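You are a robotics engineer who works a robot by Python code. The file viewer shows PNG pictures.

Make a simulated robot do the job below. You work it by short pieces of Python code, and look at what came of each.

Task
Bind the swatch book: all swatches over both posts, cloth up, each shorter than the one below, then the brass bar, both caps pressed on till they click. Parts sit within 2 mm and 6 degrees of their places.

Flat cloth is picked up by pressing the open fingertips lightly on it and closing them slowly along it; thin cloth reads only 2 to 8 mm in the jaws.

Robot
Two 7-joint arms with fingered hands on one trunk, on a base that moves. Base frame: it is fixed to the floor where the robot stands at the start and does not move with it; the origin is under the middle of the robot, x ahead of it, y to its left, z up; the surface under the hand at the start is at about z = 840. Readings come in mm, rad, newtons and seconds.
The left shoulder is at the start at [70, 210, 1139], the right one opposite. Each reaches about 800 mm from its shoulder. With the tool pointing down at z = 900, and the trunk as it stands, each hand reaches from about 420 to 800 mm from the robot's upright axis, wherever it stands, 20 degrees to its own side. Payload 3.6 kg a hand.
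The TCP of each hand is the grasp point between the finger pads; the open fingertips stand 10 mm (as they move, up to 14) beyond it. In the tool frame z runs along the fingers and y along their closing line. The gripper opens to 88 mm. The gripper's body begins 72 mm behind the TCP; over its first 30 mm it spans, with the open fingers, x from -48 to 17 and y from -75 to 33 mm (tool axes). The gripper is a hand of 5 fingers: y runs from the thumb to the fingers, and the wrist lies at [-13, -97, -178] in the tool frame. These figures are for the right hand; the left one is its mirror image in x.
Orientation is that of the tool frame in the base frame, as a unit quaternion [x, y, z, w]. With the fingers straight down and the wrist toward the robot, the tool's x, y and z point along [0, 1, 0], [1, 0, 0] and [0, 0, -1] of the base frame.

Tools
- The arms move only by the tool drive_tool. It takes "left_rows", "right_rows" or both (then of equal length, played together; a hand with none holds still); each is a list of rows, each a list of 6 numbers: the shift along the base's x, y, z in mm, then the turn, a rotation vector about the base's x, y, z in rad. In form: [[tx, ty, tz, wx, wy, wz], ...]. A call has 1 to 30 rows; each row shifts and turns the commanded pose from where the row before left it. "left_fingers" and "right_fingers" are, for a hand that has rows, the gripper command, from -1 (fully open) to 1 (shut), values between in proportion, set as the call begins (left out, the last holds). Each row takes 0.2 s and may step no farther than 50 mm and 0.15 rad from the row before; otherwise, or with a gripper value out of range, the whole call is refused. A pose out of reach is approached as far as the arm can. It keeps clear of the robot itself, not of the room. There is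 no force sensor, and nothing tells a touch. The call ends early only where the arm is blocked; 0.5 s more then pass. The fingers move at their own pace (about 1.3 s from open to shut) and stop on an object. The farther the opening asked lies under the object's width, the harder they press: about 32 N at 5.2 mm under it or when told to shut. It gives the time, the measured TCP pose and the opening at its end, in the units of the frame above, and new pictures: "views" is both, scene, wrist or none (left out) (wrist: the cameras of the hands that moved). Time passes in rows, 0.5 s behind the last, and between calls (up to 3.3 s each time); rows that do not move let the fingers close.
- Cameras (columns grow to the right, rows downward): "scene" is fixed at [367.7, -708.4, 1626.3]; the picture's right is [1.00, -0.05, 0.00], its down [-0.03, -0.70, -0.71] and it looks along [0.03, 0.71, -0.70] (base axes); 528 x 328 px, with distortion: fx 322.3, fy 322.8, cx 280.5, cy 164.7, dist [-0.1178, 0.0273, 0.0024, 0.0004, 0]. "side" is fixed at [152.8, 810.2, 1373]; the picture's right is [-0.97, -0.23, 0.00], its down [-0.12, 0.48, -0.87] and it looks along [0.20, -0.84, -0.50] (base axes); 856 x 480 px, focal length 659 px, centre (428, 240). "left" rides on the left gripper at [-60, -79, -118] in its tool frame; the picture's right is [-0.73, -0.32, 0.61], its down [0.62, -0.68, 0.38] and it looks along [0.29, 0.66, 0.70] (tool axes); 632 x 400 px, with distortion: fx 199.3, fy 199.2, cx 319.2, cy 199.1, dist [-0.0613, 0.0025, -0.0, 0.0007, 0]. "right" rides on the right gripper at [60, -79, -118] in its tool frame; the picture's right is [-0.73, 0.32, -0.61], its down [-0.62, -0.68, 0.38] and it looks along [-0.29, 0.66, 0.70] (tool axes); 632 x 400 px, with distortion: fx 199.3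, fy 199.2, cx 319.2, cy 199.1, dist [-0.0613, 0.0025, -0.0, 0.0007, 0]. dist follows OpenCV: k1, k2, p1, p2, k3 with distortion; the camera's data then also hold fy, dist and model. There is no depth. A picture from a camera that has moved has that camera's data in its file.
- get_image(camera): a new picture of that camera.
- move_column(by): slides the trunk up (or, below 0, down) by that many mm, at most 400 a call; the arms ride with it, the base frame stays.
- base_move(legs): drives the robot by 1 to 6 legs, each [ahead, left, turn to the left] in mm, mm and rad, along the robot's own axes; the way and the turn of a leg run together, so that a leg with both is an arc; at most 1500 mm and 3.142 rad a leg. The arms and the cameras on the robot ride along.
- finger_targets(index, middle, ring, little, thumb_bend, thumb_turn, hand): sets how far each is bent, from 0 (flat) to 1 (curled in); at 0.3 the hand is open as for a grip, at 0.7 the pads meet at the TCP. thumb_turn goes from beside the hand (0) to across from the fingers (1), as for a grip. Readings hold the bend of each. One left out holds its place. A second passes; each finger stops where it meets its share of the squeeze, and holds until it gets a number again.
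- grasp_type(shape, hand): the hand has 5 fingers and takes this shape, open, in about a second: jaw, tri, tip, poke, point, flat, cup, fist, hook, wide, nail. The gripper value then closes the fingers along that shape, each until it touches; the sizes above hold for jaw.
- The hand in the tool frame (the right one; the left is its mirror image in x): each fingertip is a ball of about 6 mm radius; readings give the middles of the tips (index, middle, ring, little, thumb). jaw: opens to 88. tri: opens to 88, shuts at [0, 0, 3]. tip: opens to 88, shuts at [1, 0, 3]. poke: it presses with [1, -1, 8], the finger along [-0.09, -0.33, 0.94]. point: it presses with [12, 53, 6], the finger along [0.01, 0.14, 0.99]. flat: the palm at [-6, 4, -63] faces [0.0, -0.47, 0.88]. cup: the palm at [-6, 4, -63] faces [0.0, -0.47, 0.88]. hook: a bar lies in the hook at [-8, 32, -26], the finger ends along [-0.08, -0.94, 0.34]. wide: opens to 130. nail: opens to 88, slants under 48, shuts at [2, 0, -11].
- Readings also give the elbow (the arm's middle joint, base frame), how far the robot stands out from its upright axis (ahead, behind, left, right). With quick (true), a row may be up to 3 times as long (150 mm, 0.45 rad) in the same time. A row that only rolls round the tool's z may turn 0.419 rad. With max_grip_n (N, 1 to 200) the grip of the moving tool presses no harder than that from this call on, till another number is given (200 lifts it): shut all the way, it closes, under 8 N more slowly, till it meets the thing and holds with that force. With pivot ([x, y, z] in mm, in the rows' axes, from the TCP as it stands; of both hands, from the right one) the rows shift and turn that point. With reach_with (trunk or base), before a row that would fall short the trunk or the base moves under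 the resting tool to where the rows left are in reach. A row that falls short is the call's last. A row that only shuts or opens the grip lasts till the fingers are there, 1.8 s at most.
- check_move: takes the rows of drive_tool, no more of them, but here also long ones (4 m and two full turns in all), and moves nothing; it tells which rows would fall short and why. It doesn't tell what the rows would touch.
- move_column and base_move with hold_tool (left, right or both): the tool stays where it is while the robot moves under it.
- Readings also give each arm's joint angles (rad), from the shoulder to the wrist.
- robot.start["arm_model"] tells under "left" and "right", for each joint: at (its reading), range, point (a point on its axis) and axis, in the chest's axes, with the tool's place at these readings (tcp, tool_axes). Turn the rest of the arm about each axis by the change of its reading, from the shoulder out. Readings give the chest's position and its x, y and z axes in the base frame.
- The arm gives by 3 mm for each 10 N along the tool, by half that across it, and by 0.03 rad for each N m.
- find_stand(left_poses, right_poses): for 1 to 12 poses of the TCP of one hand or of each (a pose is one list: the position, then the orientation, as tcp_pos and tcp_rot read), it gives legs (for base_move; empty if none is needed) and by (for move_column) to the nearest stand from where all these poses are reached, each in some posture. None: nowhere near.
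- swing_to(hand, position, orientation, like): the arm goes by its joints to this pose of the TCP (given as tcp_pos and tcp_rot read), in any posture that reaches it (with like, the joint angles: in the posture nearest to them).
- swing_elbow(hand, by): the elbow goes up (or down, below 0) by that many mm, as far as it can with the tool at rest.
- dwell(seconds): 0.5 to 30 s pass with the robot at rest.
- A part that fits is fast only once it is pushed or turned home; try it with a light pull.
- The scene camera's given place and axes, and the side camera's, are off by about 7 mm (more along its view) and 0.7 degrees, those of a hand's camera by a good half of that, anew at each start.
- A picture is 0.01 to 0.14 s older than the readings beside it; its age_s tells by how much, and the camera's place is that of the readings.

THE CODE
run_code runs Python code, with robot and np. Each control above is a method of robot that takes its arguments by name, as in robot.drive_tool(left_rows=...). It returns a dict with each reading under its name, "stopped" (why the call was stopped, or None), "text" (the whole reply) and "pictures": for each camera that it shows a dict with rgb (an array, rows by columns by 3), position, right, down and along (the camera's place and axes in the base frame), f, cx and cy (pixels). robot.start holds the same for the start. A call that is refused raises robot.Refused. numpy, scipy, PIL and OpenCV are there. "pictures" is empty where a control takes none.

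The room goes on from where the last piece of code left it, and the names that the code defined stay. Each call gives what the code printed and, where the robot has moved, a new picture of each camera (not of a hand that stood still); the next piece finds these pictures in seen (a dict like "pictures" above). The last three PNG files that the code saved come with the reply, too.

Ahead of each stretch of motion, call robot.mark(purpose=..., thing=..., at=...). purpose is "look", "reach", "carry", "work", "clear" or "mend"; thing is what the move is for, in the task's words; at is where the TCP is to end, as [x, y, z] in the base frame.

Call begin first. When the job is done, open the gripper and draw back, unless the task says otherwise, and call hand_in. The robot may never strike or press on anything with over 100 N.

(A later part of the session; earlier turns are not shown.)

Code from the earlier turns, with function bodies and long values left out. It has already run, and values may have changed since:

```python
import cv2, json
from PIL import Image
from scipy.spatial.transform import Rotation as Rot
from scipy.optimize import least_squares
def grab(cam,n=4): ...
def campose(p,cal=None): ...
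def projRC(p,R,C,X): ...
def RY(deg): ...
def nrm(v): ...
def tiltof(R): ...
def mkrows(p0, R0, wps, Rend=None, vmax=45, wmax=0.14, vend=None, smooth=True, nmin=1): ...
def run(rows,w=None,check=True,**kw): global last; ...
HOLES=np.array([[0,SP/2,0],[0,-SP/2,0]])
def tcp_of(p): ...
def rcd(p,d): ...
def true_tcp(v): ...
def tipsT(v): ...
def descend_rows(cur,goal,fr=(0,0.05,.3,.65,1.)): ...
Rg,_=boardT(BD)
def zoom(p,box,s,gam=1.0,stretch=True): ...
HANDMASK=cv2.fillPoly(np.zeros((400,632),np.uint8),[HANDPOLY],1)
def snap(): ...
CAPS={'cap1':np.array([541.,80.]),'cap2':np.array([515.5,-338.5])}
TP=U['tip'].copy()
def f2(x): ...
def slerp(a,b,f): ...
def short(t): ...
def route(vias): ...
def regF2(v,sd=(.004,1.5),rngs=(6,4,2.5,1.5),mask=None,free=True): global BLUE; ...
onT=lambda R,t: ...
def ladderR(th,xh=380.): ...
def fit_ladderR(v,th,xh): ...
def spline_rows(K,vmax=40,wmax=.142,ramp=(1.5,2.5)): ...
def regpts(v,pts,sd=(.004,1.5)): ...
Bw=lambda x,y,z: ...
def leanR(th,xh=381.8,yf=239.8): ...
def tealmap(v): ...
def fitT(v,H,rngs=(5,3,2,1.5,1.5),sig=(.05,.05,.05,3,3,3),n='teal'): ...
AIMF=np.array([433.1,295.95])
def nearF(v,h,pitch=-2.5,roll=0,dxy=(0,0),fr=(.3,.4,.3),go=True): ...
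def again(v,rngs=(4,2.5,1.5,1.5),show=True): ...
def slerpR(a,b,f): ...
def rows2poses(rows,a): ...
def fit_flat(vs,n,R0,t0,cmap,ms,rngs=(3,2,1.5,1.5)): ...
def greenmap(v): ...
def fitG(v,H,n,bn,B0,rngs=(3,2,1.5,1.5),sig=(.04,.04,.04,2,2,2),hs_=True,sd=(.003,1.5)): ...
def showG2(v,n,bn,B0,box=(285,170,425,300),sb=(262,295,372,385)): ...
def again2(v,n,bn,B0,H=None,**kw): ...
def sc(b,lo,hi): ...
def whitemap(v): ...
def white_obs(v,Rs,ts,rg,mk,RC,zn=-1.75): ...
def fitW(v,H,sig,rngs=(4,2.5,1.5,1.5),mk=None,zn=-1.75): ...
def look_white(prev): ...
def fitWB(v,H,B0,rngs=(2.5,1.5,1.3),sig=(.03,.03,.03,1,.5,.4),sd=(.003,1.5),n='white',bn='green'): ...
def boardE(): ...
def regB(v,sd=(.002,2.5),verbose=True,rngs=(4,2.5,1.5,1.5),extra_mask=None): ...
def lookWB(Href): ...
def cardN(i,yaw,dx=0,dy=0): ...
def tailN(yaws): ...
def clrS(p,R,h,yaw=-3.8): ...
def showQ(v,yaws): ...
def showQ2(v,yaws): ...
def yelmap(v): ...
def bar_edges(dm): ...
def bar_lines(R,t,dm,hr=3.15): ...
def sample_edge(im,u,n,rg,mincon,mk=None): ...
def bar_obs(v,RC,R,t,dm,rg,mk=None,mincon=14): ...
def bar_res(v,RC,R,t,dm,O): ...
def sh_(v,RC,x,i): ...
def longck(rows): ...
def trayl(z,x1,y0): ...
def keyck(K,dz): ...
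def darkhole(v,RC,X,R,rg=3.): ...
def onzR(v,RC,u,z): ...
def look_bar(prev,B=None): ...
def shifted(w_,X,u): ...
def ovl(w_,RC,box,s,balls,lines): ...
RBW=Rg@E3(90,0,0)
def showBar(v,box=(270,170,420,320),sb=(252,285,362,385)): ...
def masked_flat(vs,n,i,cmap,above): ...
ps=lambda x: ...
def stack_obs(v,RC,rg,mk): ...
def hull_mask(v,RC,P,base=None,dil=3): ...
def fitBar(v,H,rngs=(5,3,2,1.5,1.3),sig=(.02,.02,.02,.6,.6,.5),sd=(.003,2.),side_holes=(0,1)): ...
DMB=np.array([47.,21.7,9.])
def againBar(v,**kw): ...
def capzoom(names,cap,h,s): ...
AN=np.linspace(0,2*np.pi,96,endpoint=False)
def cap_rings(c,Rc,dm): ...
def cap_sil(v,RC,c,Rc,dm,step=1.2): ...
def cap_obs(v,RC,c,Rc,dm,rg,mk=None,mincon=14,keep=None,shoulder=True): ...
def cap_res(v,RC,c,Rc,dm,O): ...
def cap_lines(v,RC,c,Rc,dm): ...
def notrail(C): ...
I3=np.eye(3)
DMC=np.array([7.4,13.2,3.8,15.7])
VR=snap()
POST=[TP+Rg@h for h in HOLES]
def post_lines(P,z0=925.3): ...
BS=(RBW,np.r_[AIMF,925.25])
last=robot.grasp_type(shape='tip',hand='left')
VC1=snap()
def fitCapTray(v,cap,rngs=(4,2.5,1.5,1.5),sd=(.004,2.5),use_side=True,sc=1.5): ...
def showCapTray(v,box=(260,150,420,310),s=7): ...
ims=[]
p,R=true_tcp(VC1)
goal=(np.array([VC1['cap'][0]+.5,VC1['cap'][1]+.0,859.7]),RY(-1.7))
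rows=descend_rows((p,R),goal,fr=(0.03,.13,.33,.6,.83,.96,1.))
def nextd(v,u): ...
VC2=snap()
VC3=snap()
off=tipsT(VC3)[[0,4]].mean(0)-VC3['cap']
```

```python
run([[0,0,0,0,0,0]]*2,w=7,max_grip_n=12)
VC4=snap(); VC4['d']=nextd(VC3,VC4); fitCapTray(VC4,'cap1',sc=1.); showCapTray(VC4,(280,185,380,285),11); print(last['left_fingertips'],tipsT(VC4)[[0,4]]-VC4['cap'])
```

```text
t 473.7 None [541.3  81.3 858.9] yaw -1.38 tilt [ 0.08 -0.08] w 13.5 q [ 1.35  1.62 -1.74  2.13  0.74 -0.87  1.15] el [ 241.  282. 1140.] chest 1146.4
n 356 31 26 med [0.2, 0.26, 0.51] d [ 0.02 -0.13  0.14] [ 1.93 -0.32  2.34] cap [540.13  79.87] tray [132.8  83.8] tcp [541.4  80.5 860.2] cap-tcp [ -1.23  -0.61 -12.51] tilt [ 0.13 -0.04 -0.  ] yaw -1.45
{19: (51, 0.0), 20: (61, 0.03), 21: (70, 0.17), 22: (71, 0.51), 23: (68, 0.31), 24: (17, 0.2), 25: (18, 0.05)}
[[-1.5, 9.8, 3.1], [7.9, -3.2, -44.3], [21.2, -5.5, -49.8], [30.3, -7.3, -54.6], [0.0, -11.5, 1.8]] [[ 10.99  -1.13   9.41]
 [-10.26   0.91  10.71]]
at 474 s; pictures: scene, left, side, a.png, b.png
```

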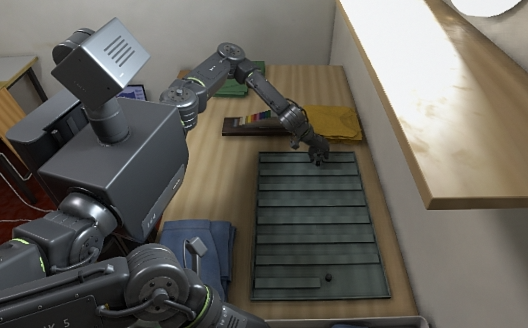

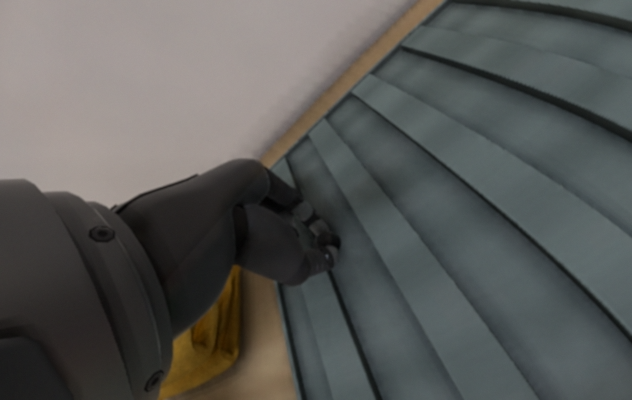

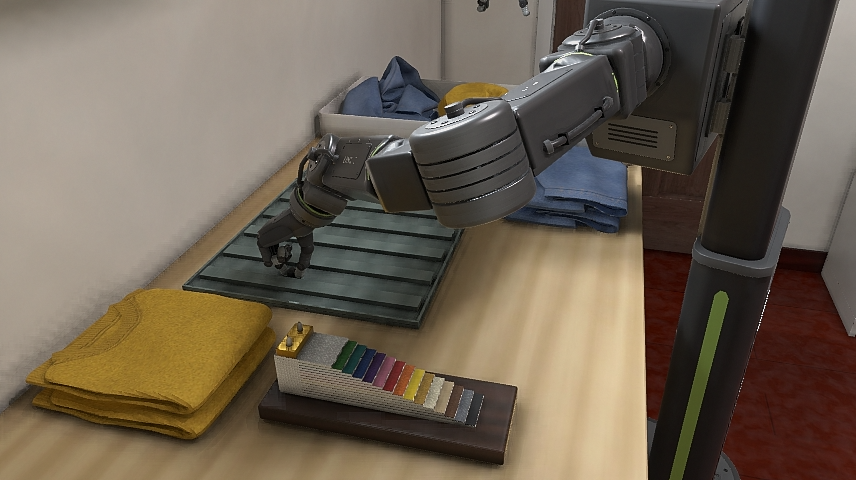

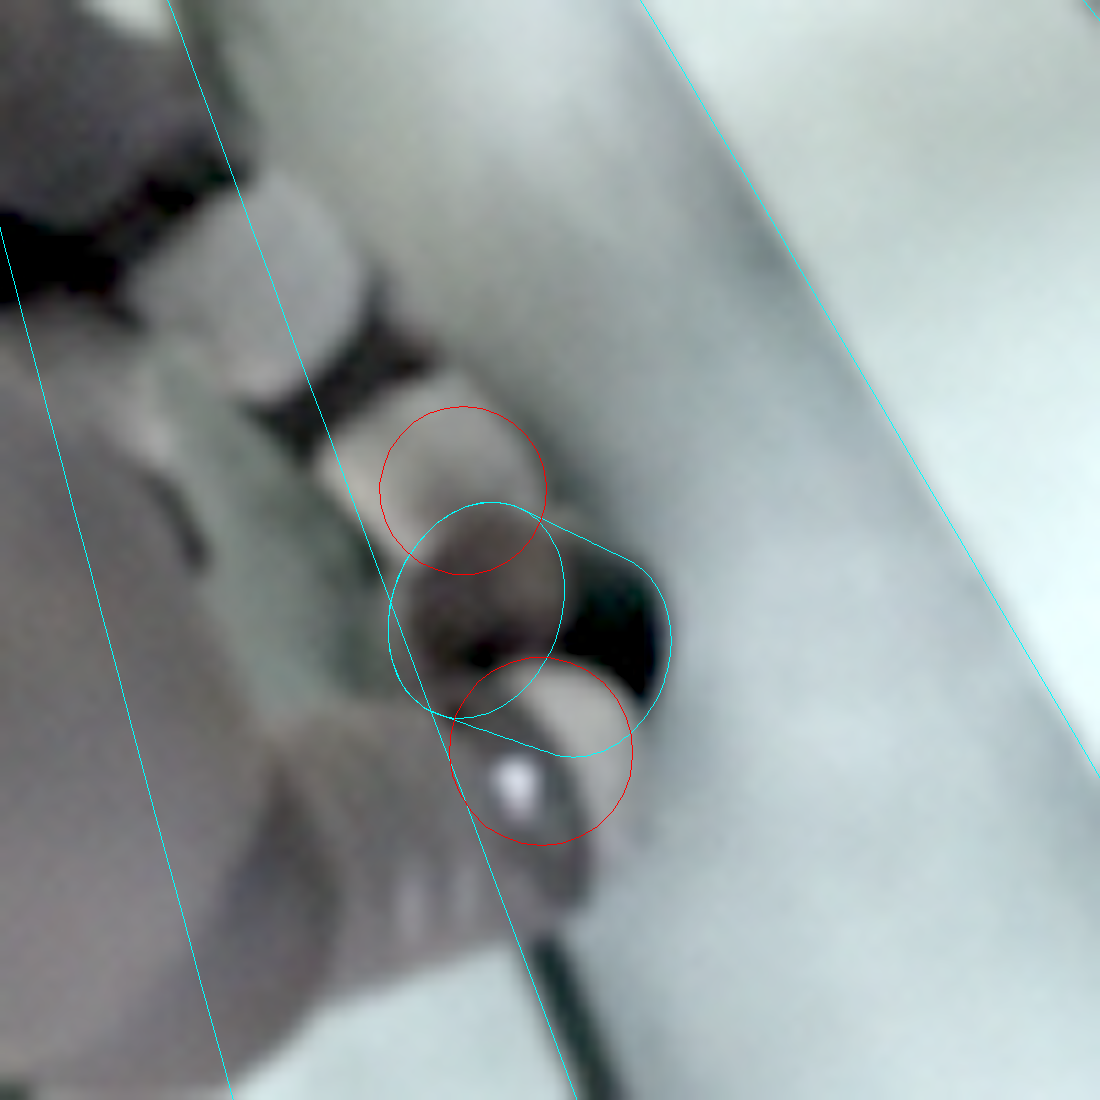

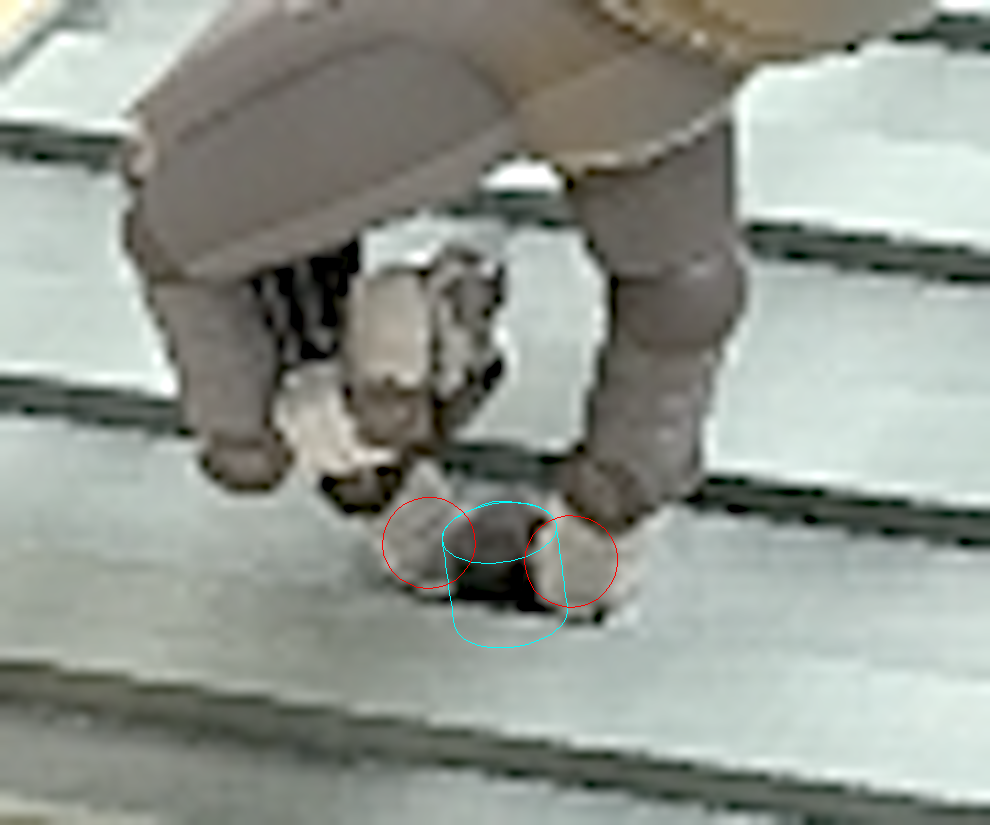

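```python
p,R=true_tcp(VC4); HC=R.T@(VC4['cap']-p); print(HC)
Rt=RY(-1.5); goal=np.r_[POST[0][:2],TP[2]+5.]-Rt@HC+[-.8,0,0]; print(goal)
rows=mkrows(p,R,[(p[0],p[1]-.3,p[2]+16,-1.5),(p[0]-18,p[1]+30,p[2]+62,-1.5),(goal[0]+22,goal[1]-65,goal[2]+18,-1.5),(goal[0]+1,goal[1]-5,goal[2]+10,-1.5),(*goal,-1.5)],Rend=Rt,vmax=36)
print(np.round(np.array(rows)[:,:3],1))
robot.mark(purpose='carry',thing='cap',at=[435,310,937])
run(rows)
VC5=snap(); VC5['vs']=grab('side',8); VC5['d']=nextd(VR,VC5); print(last['left_fingertips'])
v=VC5; p,R=true_tcp(v); c=p+R@HC; RC=rcd(v,v['d']); RS=campose(v['vs']); print(c-POST[0])
ln=bar_lines(*BS,DMB)+sum([post_lines(P) for P in POST],[])
Image.fromarray(ovl(v,RC,(295,200,385,285),13,[],cap_lines(v,RC,c,I3,DMC)+ln)).save('a.png'); Image.fromarray(ovl(v['vs'],RS,(255,298,325,368),16,[],cap_lines(v['vs'],RS,c,I3,DMC)+ln)).save('b.png')
```

```text
[-0.67 -1.22 12.51]
[434.04 309.95 951.36]
[[  0.   -0.3  13.5]
 [ -4.8   7.9  24.8]
 [-12.6  21.3  22.9]
 [-14.3  25.8  16.6]
 [-14.7  27.5  13.2]
 [-14.6  28.8  10. ]
 [-14.2  30.    6.4]
 [-13.1  31.1   1.6]
 [-11.7  31.6  -2.6]
 [ -6.3  20.9  -5.3]
 [ -1.    4.9  -9.9]]
t 476.4 None [432.9 310.2 948.8] yaw -1.30 tilt [-0.57 -0.07] w 12.0 q [ 1.57  2.27 -1.65  1.93  1.59 -0.85 -0.07] el [  46.  288. 1153.] chest 1153.1
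[[-1.5, 9.8, 3.1], [6.8, -1.8, -50.0], [20.6, -3.7, -55.1], [31.4, -4.3, -58.9], [-1.1, -12.4, 2.1]]
[-1.45 -0.28  3.08]
at 476 s; pictures: scene, left, side, a.png, b.png
```

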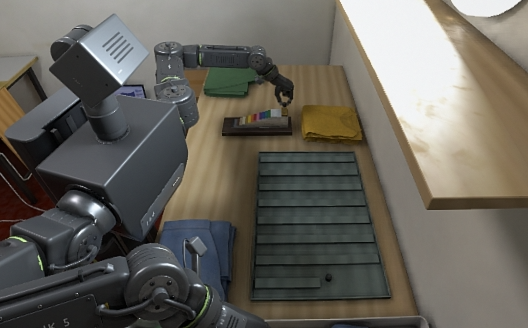

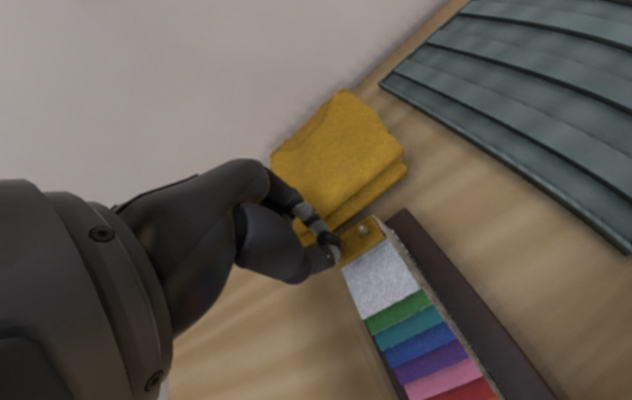

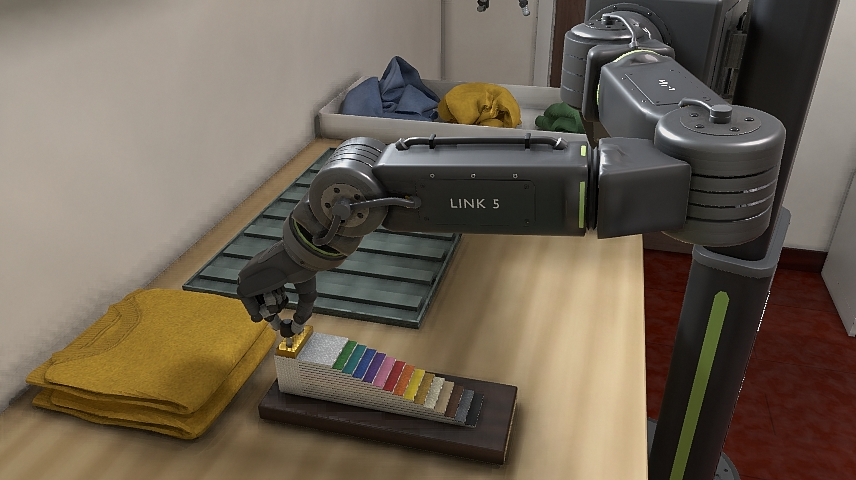

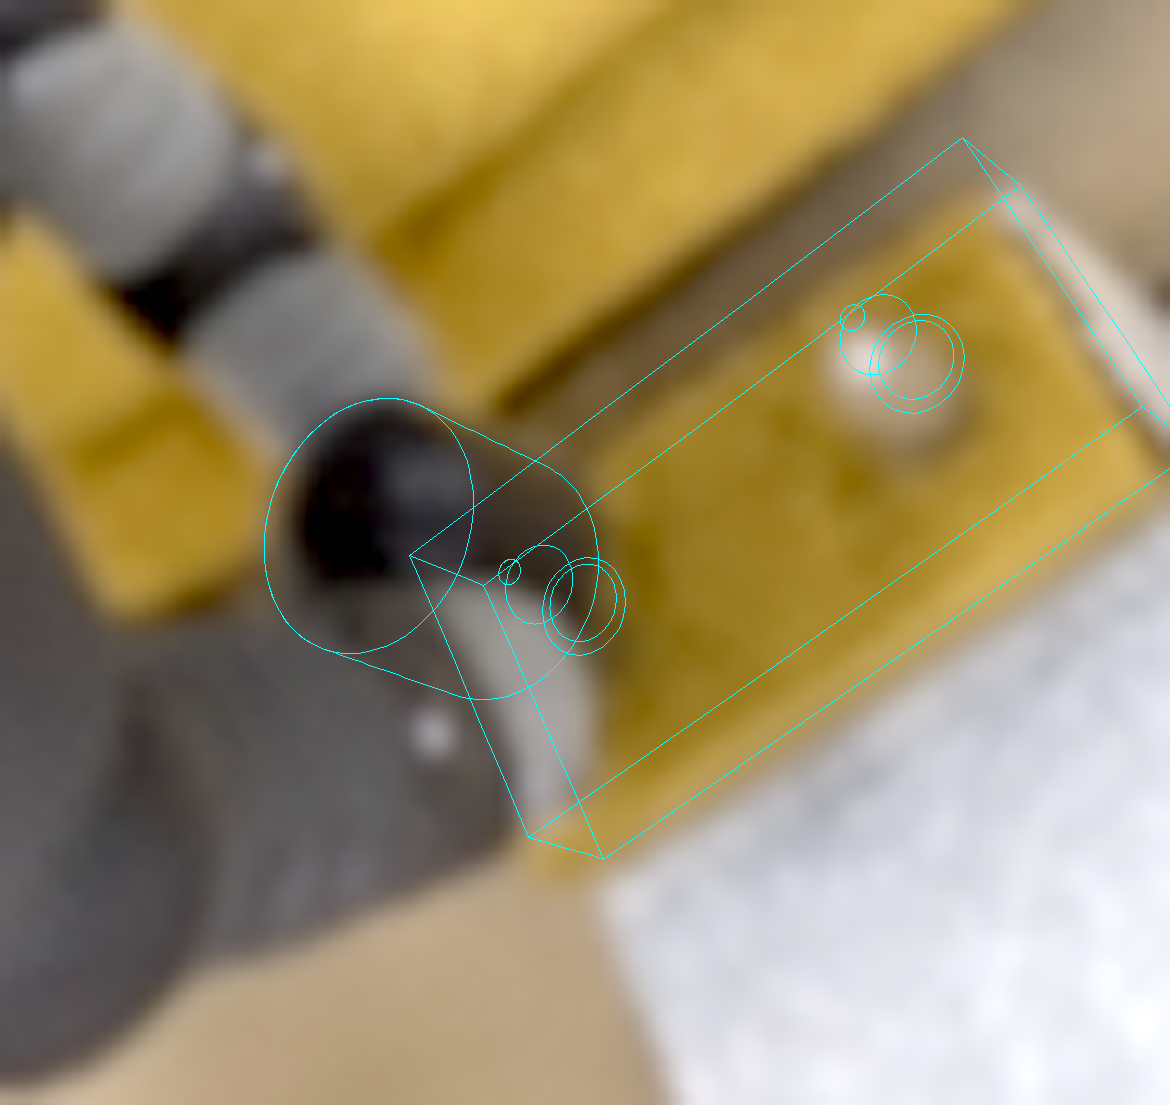

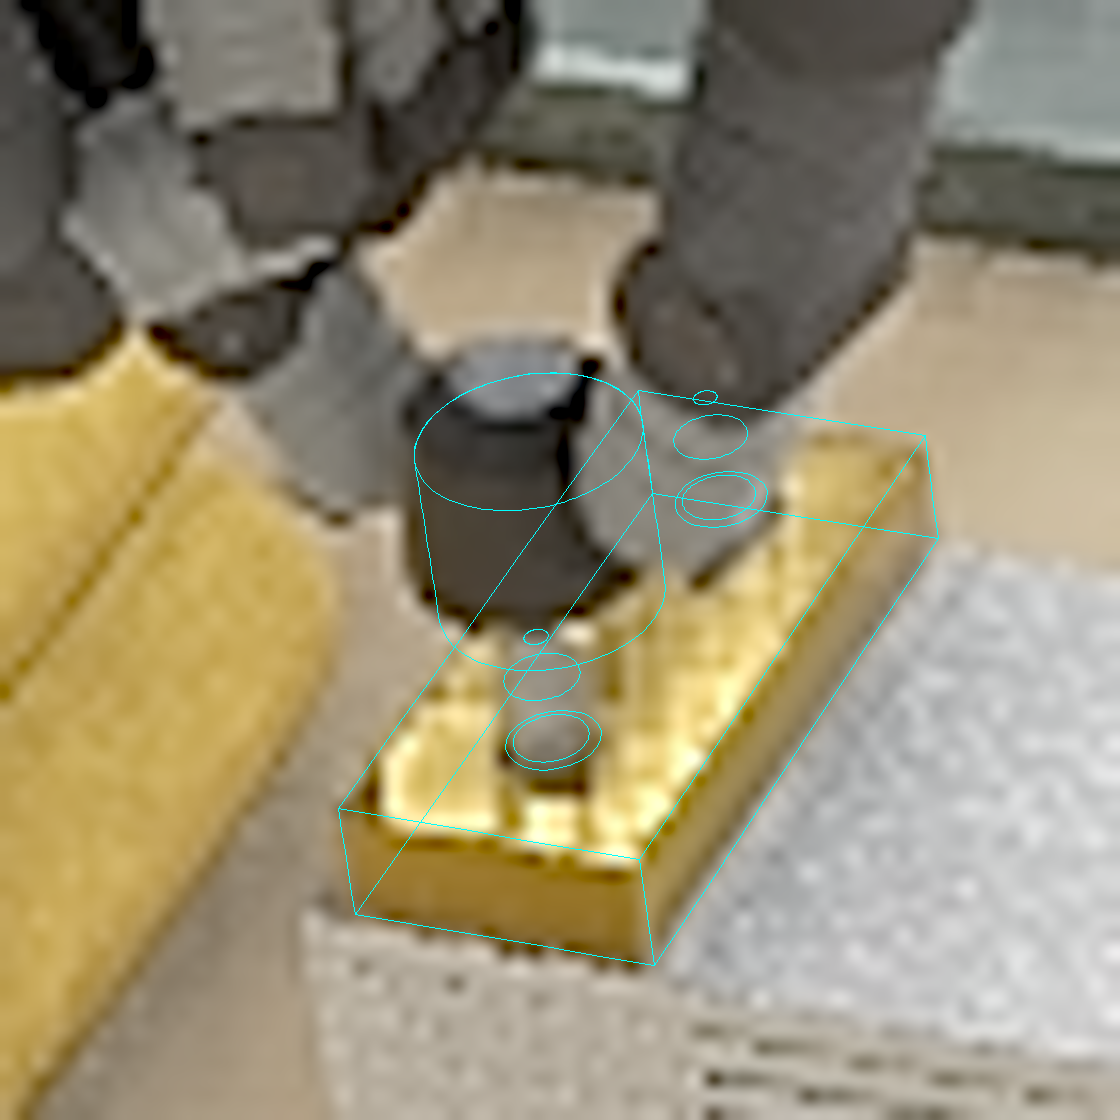

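```python
def barmask_w(v,RC,capc=None):
    T=tipsT(v); m=HANDMASK.astype(np.uint8).copy()
    for X in T[[0,4]]: cv2.circle(m,tuple(int(q) for q in projRC(v,*RC,X)),13,1,-1)
    cv2.line(m,tuple(int(q) for q in projRC(v,*RC,T[4])),(290,262),1,26)
    if capc is not None:
        for c in capc: m=hull_mask(v,RC,np.vstack(cap_rings(c,I3,DMC)),m,7)
    return m
def yellowmap(v):
    a=v['avg']; y=((a[...,0]+a[...,1])/2-a[...,2])/(a.mean(2)+25)*120; u=dict(v); u['avg']=np.repeat(y[...,None],3,2); return u
def fitSeat(v,B0,rngs=(3,2,1.5,1.3)):
    vs=v['vs']; RS=campose(vs); x0=np.r_[v['d'],np.zeros(4)]; x=x0.copy(); sg=np.r_[[.003]*3,[2.]*3,.6,.6,.8,.02]
    Bp=lambda x:(Rot.from_rotvec([0,0,x[9]]).as_matrix()@B0[0],B0[1]+x[6:9])
    for rg in rngs:
        RC=rcd(v,x[:6]); v['d']=x[:6].copy(); B=Bp(x); m=barmask_w(v,RC)
        D=stack_obs(v,RC,rg,hull_mask(v,RC,np.vstack(bar_lines(*B,DMB+[0,0,1])),m,5))
        Ow=[o for o in bar_obs(yellowmap(v),RC,*B,DMB,rg,m,10) if not o[4]]; Os=bar_obs(vs,RS,*B,DMB,min(rg,1.5),None,18)
        def res(x):
            RC=rcd(v,x[:6]); B=Bp(x); return [((projRC(v,*RC,X)-uv)*nn).sum(1) if len(X) else np.zeros(0) for _,X,uv,nn,s,kd in D],bar_res(v,RC,*B,DMB,Ow),bar_res(vs,RS,*B,DMB,Os)
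        def f(x):
            a,b,c_=res(x); r=np.concatenate([q/d[4] for q,d in zip(a,D)]+[b/.7,c_/.7]); k=max(1,rg/1.5); return np.r_[(x-x0)/sg,np.sign(r)*k*np.sqrt(np.log1p((r/k)**2))]
        x=least_squares(f,x,x_scale=sg).x
    a,b,c_=res(x); v['d']=x[:6].copy(); print('d',np.degrees(x[:3]).round(2),x[3:6].round(2),'bar',Bp(x)[1].round(2),np.degrees(x[9]).round(2))
    print({d[0]:{int(k):(int((d[5]==k).sum()),round(float(np.median(r[d[5]==k])),2)) for k in np.unique(d[5])} for d,r in zip(D,a)})
    for O,r in ((Ow,b),(Os,c_)):
        ie=np.array([o[0] for o in O]); print({bar_edges(DMB)[k][4]:(int((ie==k).sum()),round(float(np.median(r[ie==k])),2)) for k in np.unique(ie)})
    return Bp(x)
BS=fitSeat(VR,(RBW,np.r_[AIMF,924.8]))
ln=bar_lines(*BS,DMB)+sum([post_lines(P,BS[1][2]) for P in POST],[])
Image.fromarray(ovl(VR,rcd(VR,VR['d']),(315,215,385,275),16,[],ln)).save('a.png'); Image.fromarray(np.hstack([zoom(VR['vs'],(278,316,312,354),20,.8),ovl(VR['vs'],campose(VR['vs']),(278,316,312,354),20,[],ln)])).save('b.png')
```

```text
d [ 0.36  0.04 -0.11] [ 1.43 -0.21  1.44] bar [433.1  297.13 925.47] -0.53
{'white': {0: (5, 0.72), 1: (11, -0.2), 4: (21, -0.18)}, 'green': {1: (2, 0.43)}, 'teal': {0: (2, 1.14), 1: (2, 0.24)}, 'blue': {0: (2, 0.28), 1: (2, 0.9)}, 'boardfar': {0: (38, 0.36)}, 'boardhead': {0: (5, 0.85)}}
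{'t0': (27, 0.17), 'b2': (21, 0.71), 'b3': (13, 0.38), 'v3': (1, -0.31)}
{'t0': (19, 0.61), 'v0': (2, 0.58), 't1': (10, -0.26), 'b1': (10, -0.12), 'v1': (2, -0.18), 't2': (19, 0.07), 'b2': (19, -0.04), 'v2': (2, -0.18), 't3': (10, -0.01)}
at 476 s; pictures: a.png, b.png
```

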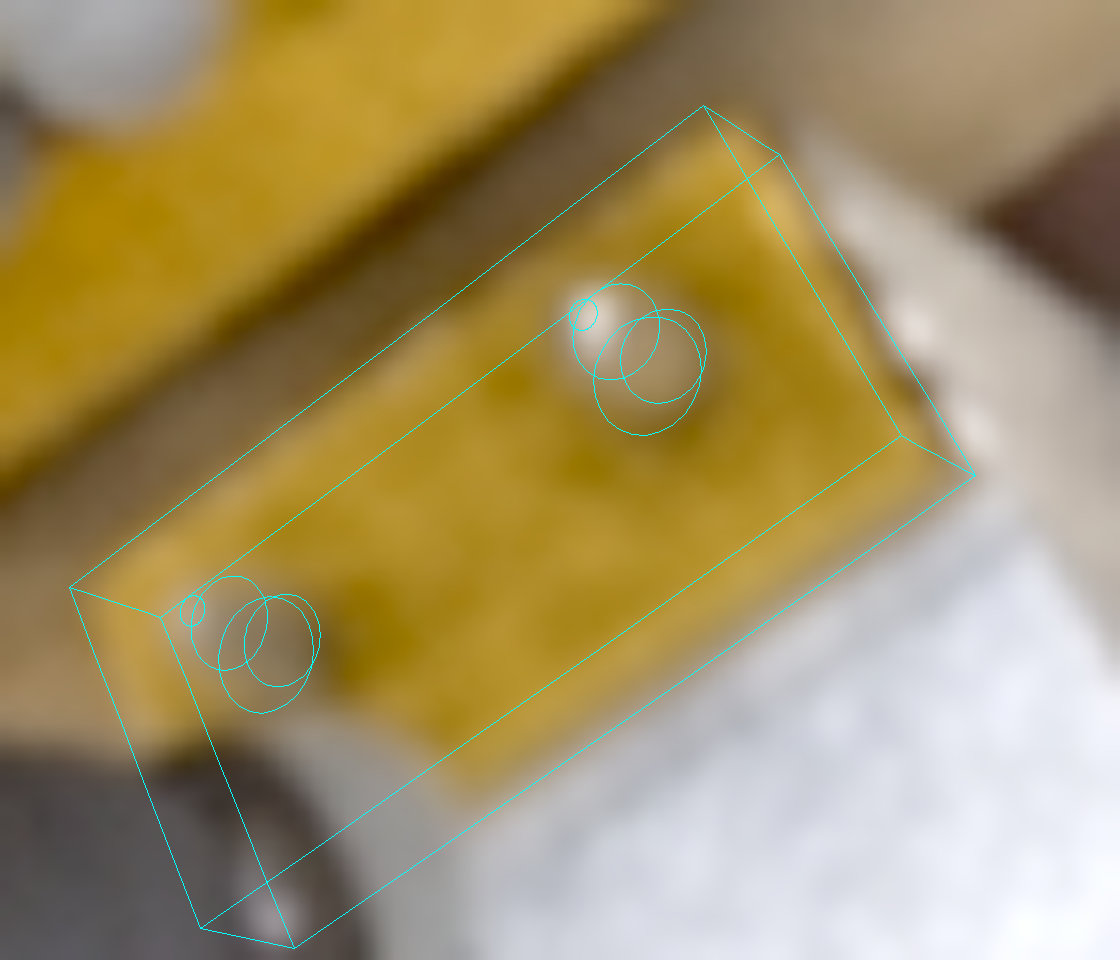

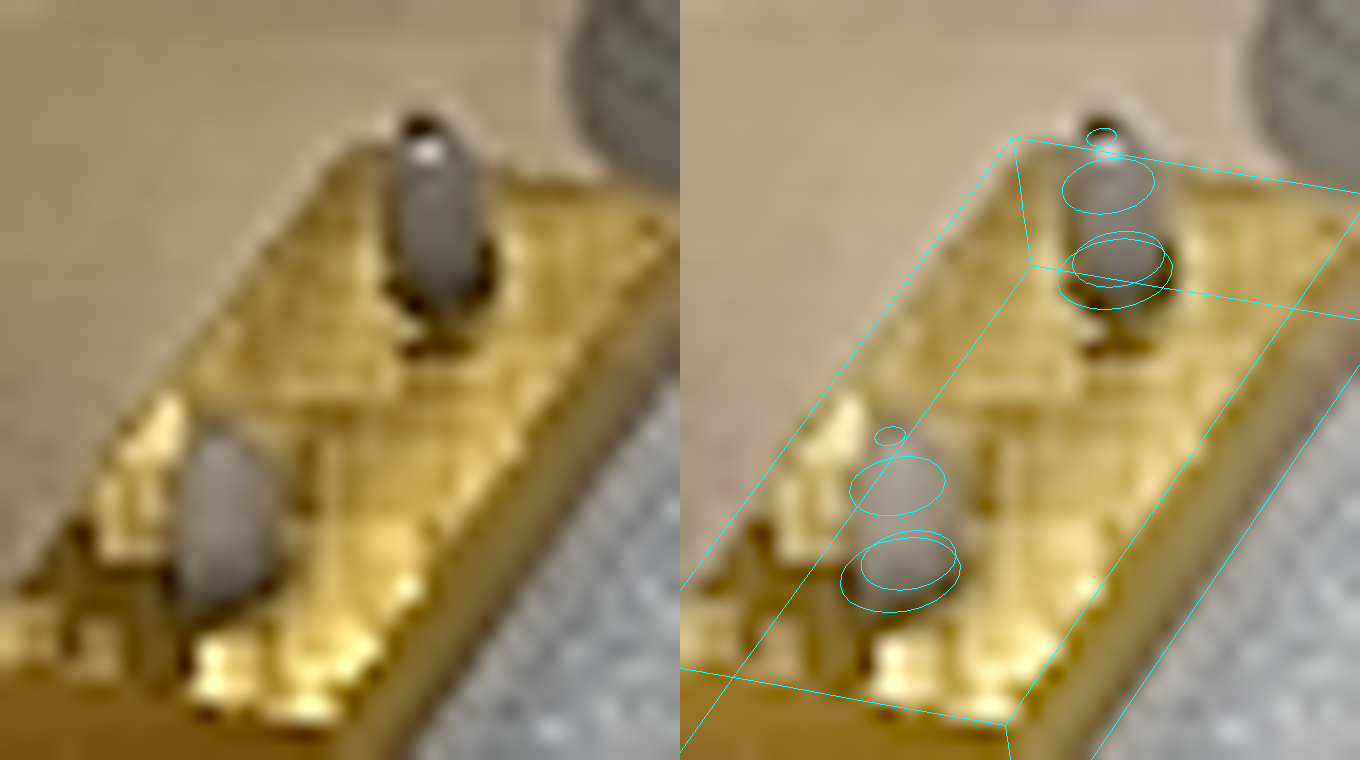

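```python
def post_pts(P,z0,dmp=(2.5,930.3,.9)):
    cir=lambda r,z:np.c_[P[0]+r*np.cos(AN),P[1]+r*np.sin(AN),0*AN+z]
    return np.vstack([cir(dmp[0],z0),cir(dmp[0],dmp[1]),cir(dmp[2],P[2])])
def post_centroid(v,RC,P,z0,pad=2.5):
    # centroid of 'greyness' near the post, against the model's own centroid
    U=projRC(v,*RC,post_pts(P,z0)); s=8; lo=np.floor(U.min(0)-6).astype(int); hi=np.ceil(U.max(0)+6).astype(int)
    m=np.zeros(((hi[1]-lo[1])*s,(hi[0]-lo[0])*s),np.uint8); cv2.fillPoly(m,[cv2.convexHull(((U-lo+.5)*s-.5).astype(np.float32)).round().astype(np.int32)],1)
    a=v['avg'][lo[1]:hi[1],lo[0]:hi[0]]; g=a[...,2]/(a[...,0]+5); g=cv2.resize(g,None,fx=s,fy=s,interpolation=cv2.INTER_CUBIC)
    return m,g,lo,s
ims=[]
for v,RC in ((VR,rcd(VR,VR['d'])),(VR['vs'],campose(VR['vs']))):
    for P in POST:
        m,g,lo,s=post_centroid(v,RC,P,925.2); im=np.repeat((np.clip((g-.1)/.9,0,1)*255).astype(np.uint8)[...,None],3,2); cs_,_=cv2.findContours(m,cv2.RETR_EXTERNAL,cv2.CHAIN_APPROX_NONE); cv2.drawContours(im,cs_,-1,(255,0,0),1)
        ims.append(cv2.copyMakeBorder(im,0,220-im.shape[0],0,220-im.shape[1],cv2.BORDER_CONSTANT))
Image.fromarray(cv2.resize(np.vstack([np.hstack(ims[:2]),np.hstack(ims[2:])]),None,fx=2.5,fy=2.5)).save('a.png')
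```

```text
at 476 s; pictures: a.png
```

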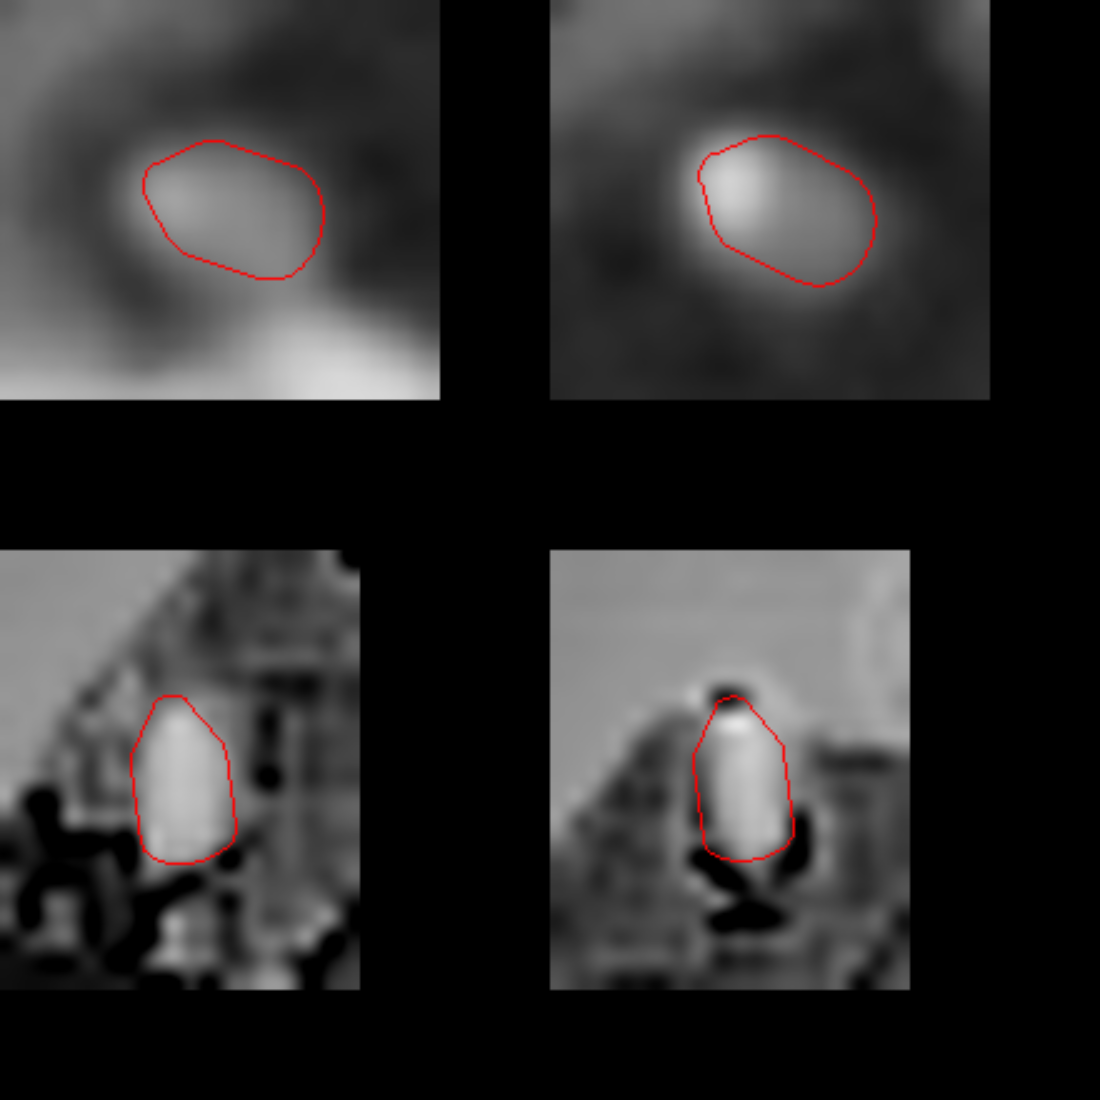

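```python
POST=[np.r_[AIMF,TP[2]]+Rg@h for h in HOLES]
def regW(v,capc,rngs=(5,3,2,1.5,1.3),sd=(.003,2.)):
    x0=v['d'].copy(); x=x0.copy(); sg=np.r_[[sd[0]]*3,[sd[1]]*3]; ym=yellowmap(v)
    for rg in rngs:
        RC=rcd(v,x); v['d']=x.copy(); p,R=true_tcp(v); m=barmask_w(v,RC,[p+R@capc]+SEATED)
        D=stack_obs(v,RC,rg,hull_mask(v,RC,np.vstack(bar_lines(*BS,DMB+[0,0,1])),m,5))
        Ow=[o for o in bar_obs(ym,RC,*BS,DMB,rg,m,10) if not o[4]]
        def res(x):
            RC=rcd(v,x); return [((projRC(v,*RC,X)-uv)*nn).sum(1) if len(X) else np.zeros(0) for _,X,uv,nn,s,kd in D],bar_res(v,RC,*BS,DMB,Ow)
        def f(x):
            a,b=res(x); r=np.concatenate([q/d[4] for q,d in zip(a,D)]+[b/.7]); k=max(1,rg/1.5); return np.r_[(x-x0)/sg,np.sign(r)*k*np.sqrt(np.log1p((r/k)**2))]
        x=least_squares(f,x,x_scale=sg).x
    a,b=res(x); v['d']=x.copy(); ie=np.array([o[0] for o in Ow]); p,R=true_tcp(v)
    print('d',np.degrees(x[:3]).round(2),x[3:6].round(2),'tcp',p.round(2),'tilt',np.degrees(tiltof(R))[:2].round(2))
    print({d[0]:{int(k):(int((d[5]==k).sum()),round(float(np.median(r[d[5]==k])),2)) for k in np.unique(d[5])} for d,r in zip(D,a)},{bar_edges(DMB)[k][4]:(int((ie==k).sum()),round(float(np.median(b[ie==k])),2)) for k in np.unique(ie)})
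SEATED=[]
regW(VC5,HC)
def fitCapHeld(v,c0,Rc0=I3,rngs=(3,2,1.5,1.2),freedm=False,st=.06,show=True,post=0):
    vs=v['vs']; RS=campose(vs); RC=rcd(v,v['d']); T=tipsT(v); x0=np.r_[np.zeros(5),DMC]; x=x0.copy(); sg=np.r_[1.5,1.5,1.5,st,st,([.3,1.,.7,1.] if freedm else [1e-4]*4)]
    cp=lambda x:(c0+x[:3],Rot.from_rotvec([x[3],x[4],0]).as_matrix()@Rc0,x[5:])
    mw=np.zeros(v['rgb'].shape[:2],np.uint8); ms=np.zeros(vs['rgb'].shape[:2],np.uint8)
    if v['r']['left_gripper_width']<20:
        ut=projRC(v,*RC,T[4]); cv2.circle(mw,tuple(int(round(q)) for q in ut),9,1,-1); cv2.line(mw,tuple(int(round(q)) for q in ut),(295,262),1,19)
        ut=projRC(vs,*RS,T[4]); cv2.circle(ms,tuple(int(round(q)) for q in ut),7,1,-1)
    for rg in rngs:
        Ow=cap_obs(v,RC,*cp(x),rg,mw,10,shoulder=False); Os=cap_obs(vs,RS,*cp(x),rg,ms,22,shoulder=False)
        def f(x):
            r=np.r_[cap_res(v,RC,*cp(x),Ow)/.5,cap_res(vs,RS,*cp(x),Os)/.4]; k=max(1,rg/1.5); return np.r_[(x-x0)/sg,np.sign(r)*k*np.sqrt(np.log1p((r/k)**2))]
        x=least_squares(f,x,x_scale=sg).x
    c,Rc,dm=cp(x); p,R=true_tcp(v); v['capW']=(c,Rc); v['HC']=R.T@(c-p); v['HR']=R.T@Rc
    print('base off post',(c-POST[post]).round(2),'base z %.2f'%c[2],'axis',np.degrees(Rc[:2,2]).round(1),'dm',dm.round(2),'in hand',v['HC'].round(2),'n',len(Ow),len(Os),'res',np.median(np.abs(cap_res(v,RC,c,Rc,dm,Ow))).round(2),np.median(np.abs(cap_res(vs,RS,c,Rc,dm,Os))).round(2))
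    if show:
        ln=bar_lines(*BS,DMB)[:12]+sum([post_lines(P,BS[1][2]) for P in POST],[]); out=[]
        for w_,RC_,O,h,s,fn in ((v,RC,Ow,22,15,'a.png'),(vs,RS,Os,20,16,'b.png')):
            u=projRC(w_,*RC_,c+[0,0,4]).astype(int); b=(u[0]-h,u[1]-h,u[0]+h,u[1]+h); im=ovl(w_,RC_,b,s,[],cap_lines(w_,RC_,c,Rc,dm)+ln)
            for e in O: cv2.circle(im,tuple(int(q) for q in (e[:2]+.5-b[:2])*s),3,(255,0,0),-1)
            Image.fromarray(np.hstack([zoom(w_,b,s,.6),im])).save(fn)
    return dm
p,R=true_tcp(VC5); dm=fitCapHeld(VC5,p+R@HC,freedm=True)
```

```text
d [ 0.46  0.01 -0.1 ] [ 2.96  0.05 -0.8 ] tcp [435.52 309.08 948.31] tilt [-0.05  0.07]
{'white': {0: (5, 1.22), 1: (11, 0.08), 4: (21, -0.23)}, 'green': {0: (2, 1.16), 1: (2, 0.45)}, 'teal': {0: (2, 0.78), 1: (2, 0.37)}, 'blue': {0: (2, 0.75), 1: (2, 0.67)}, 'boardfar': {0: (38, -0.06)}, 'boardhead': {0: (5, 1.16)}} {'t0': (11, 0.69), 'b2': (31, 0.36), 'b3': (14, 0.01), 'v3': (2, 0.83)}
base off post [ 1.77 -2.23  3.71] base z 937.56 axis [-7.9 -3.1] dm [ 7.35 11.05  4.6  16.13] in hand [-1.9  -0.3  10.75] n 32 33 res 0.15 0.25
at 476 s; pictures: a.png, b.png
```

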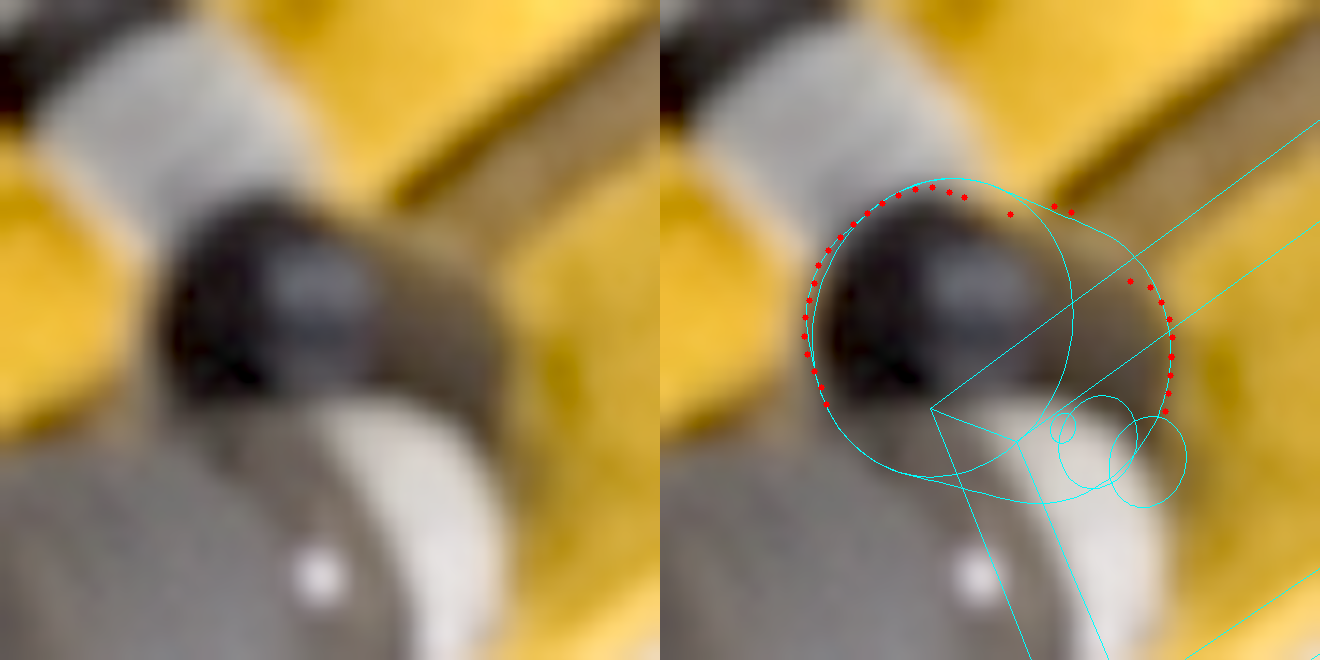

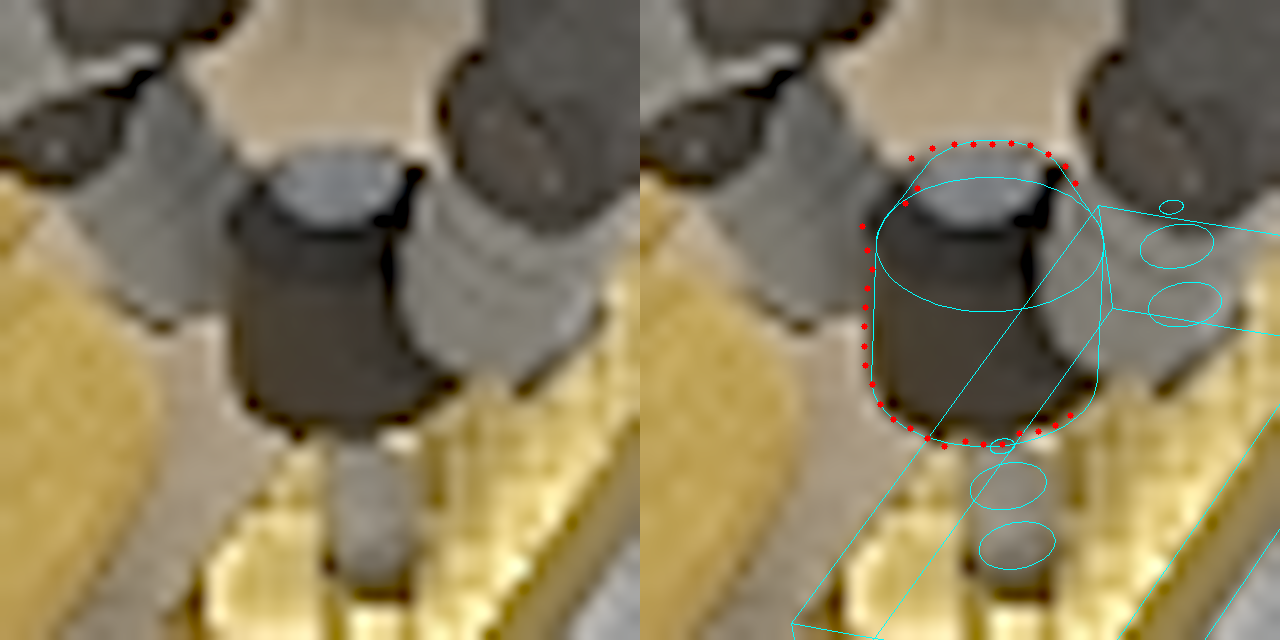

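```python
DMC=np.array([7.4,13.2,4.2,15.3])
def ring_obs(v,RC,P,rg,mk,mincon,sel=None):
    U=projRC(v,*RC,P); tg=nrm(np.roll(U,-1,0)-np.roll(U,1,0)); nn=np.c_[tg[:,1],-tg[:,0]]; nn*=np.sign(((U-U.mean(0))*nn).sum(1))[:,None]
    st=max(1,int(round(1./np.linalg.norm(U-np.roll(U,1,0),axis=1).mean()))); O=[]
    for i in range(0,96,st):
        if sel is not None and not sel[i]: continue
        e=sample_edge(v['avg'],U[i],nn[i],rg,mincon,mk)
        if e is not None: O.append(np.r_[e,nn[i],i])
    return np.array(O).reshape(-1,5)
def ring_res(v,RC,P,O): return ((O[:,:2]-projRC(v,*RC,P)[O[:,4].astype(int)])*O[:,2:4]).sum(1)
def fitCapHeld(v,c0,Rc0=I3,rngs=(2.5,2,1.5,1.2,1.2),st=.08,show=True,post=0,sp=1.5):
    vs=v['vs']; RS=campose(vs); RC=rcd(v,v['d']); T=tipsT(v); x0=np.zeros(7); x=x0.copy(); sg=np.r_[sp,sp,sp,st,st,.25,.25]
    cp=lambda x:(c0+x[:3],Rot.from_rotvec([x[3],x[4],0]).as_matrix()@Rc0,DMC)
    mw=np.zeros(v['rgb'].shape[:2],np.uint8); ms=np.zeros(vs['rgb'].shape[:2],np.uint8)
    if v['r']['left_gripper_width']<20:
        ut=projRC(v,*RC,T[4]); cv2.circle(mw,tuple(int(round(q)) for q in ut),9,1,-1); cv2.line(mw,tuple(int(round(q)) for q in ut),(295,262),1,19)
        ut=projRC(vs,*RS,T[4]); cv2.circle(ms,tuple(int(round(q)) for q in ut+[.5,-.5]),6,1,-1)
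    for rg in rngs:
        c,Rc,dm=cp(x); Ow=cap_obs(v,RC,c,Rc,dm,rg,mw,8,shoulder=False); Os=cap_obs(vs,RS,c,Rc,dm,rg,ms,22,keep=lambda X:(X-c)@Rc[:,2]<13.5,shoulder=False)
        Ot=ring_obs(vs,RS,cap_rings(c,Rc,dm)[2],min(rg,1.5),None,25)
        def res(x):
            c,Rc,dm=cp(x); return cap_res(v,RC,c,Rc,dm,Ow)-x[5],cap_res(vs,RS,c,Rc,dm,Os)-x[6],ring_res(vs,RS,cap_rings(c,Rc,dm)[2],Ot)
        def f(x):
            a,b,t_=res(x); r=np.r_[a/.5,b/.4,t_/.3]; k=max(1,rg/1.5); return np.r_[(x-x0)/sg,np.sign(r)*k*np.sqrt(np.log1p((r/k)**2))]
        so=least_squares(f,x,x_scale=sg); x=so.x
    c,Rc,dm=cp(x); p,R=true_tcp(v); v['capW']=(c,Rc); v['HC']=R.T@(c-p); v['HR']=R.T@Rc; sd=np.sqrt(np.diag(np.linalg.pinv(so.jac.T@so.jac)))
    print('base off post',(c-POST[post]).round(2),'base z %.2f'%c[2],'axis',np.degrees(Rc[:2,2]).round(1),'in hand',v['HC'].round(2),'n',len(Ow),len(Os),len(Ot),'res',[round(float(np.median(np.abs(q))),2) for q in res(x)],'bias',x[5:].round(2),'sd',sd[:3].round(2),np.degrees(sd[3:5]).round(1))
    if show:
        ln=bar_lines(*BS,DMB)[:12]+sum([post_lines(P,BS[1][2]) for P in POST],[]); tp=cap_rings(c,Rc,dm)[2]
        for w_,RC_,O,h,s,fn in ((v,RC,Ow[:,:2],22,15,'a.png'),(vs,RS,np.vstack([Os[:,:2],Ot[:,:2]]),20,16,'b.png')):
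            u=projRC(w_,*RC_,c+[0,0,4]).astype(int); b=(u[0]-h,u[1]-h,u[0]+h,u[1]+h); im=ovl(w_,RC_,b,s,[],cap_lines(w_,RC_,c,Rc,dm)+ln+[np.vstack([tp,tp[:1]])])
            for e in O: cv2.circle(im,tuple(int(q) for q in (e[:2]+.5-b[:2])*s),3,(255,0,0),-1)
            Image.fromarray(np.hstack([zoom(w_,b,s,.6),im])).save(fn)
c0=POST[0]+[1.3,-1.8,3.6]; fitCapHeld(VC5,c0,Rot.from_rotvec([0,-np.radians(3),0]).as_matrix())
print(tipsT(VC5)[[0,4]]-VC5['capW'][0])
```

```text
base off post [ 1.66 -2.79  3.55] base z 937.40 axis [-2.5 -5.1] in hand [-2.46 -0.39 10.91] n 29 36 20 res [0.29, 0.18, 0.39] bias [-0.39  0.21] sd [0.21 0.21 0.11] [1.1 1. ]
[[ 10.22   0.69   7.79]
 [-11.96   1.69   8.82]]
at 476 s; pictures: a.png, b.png
```

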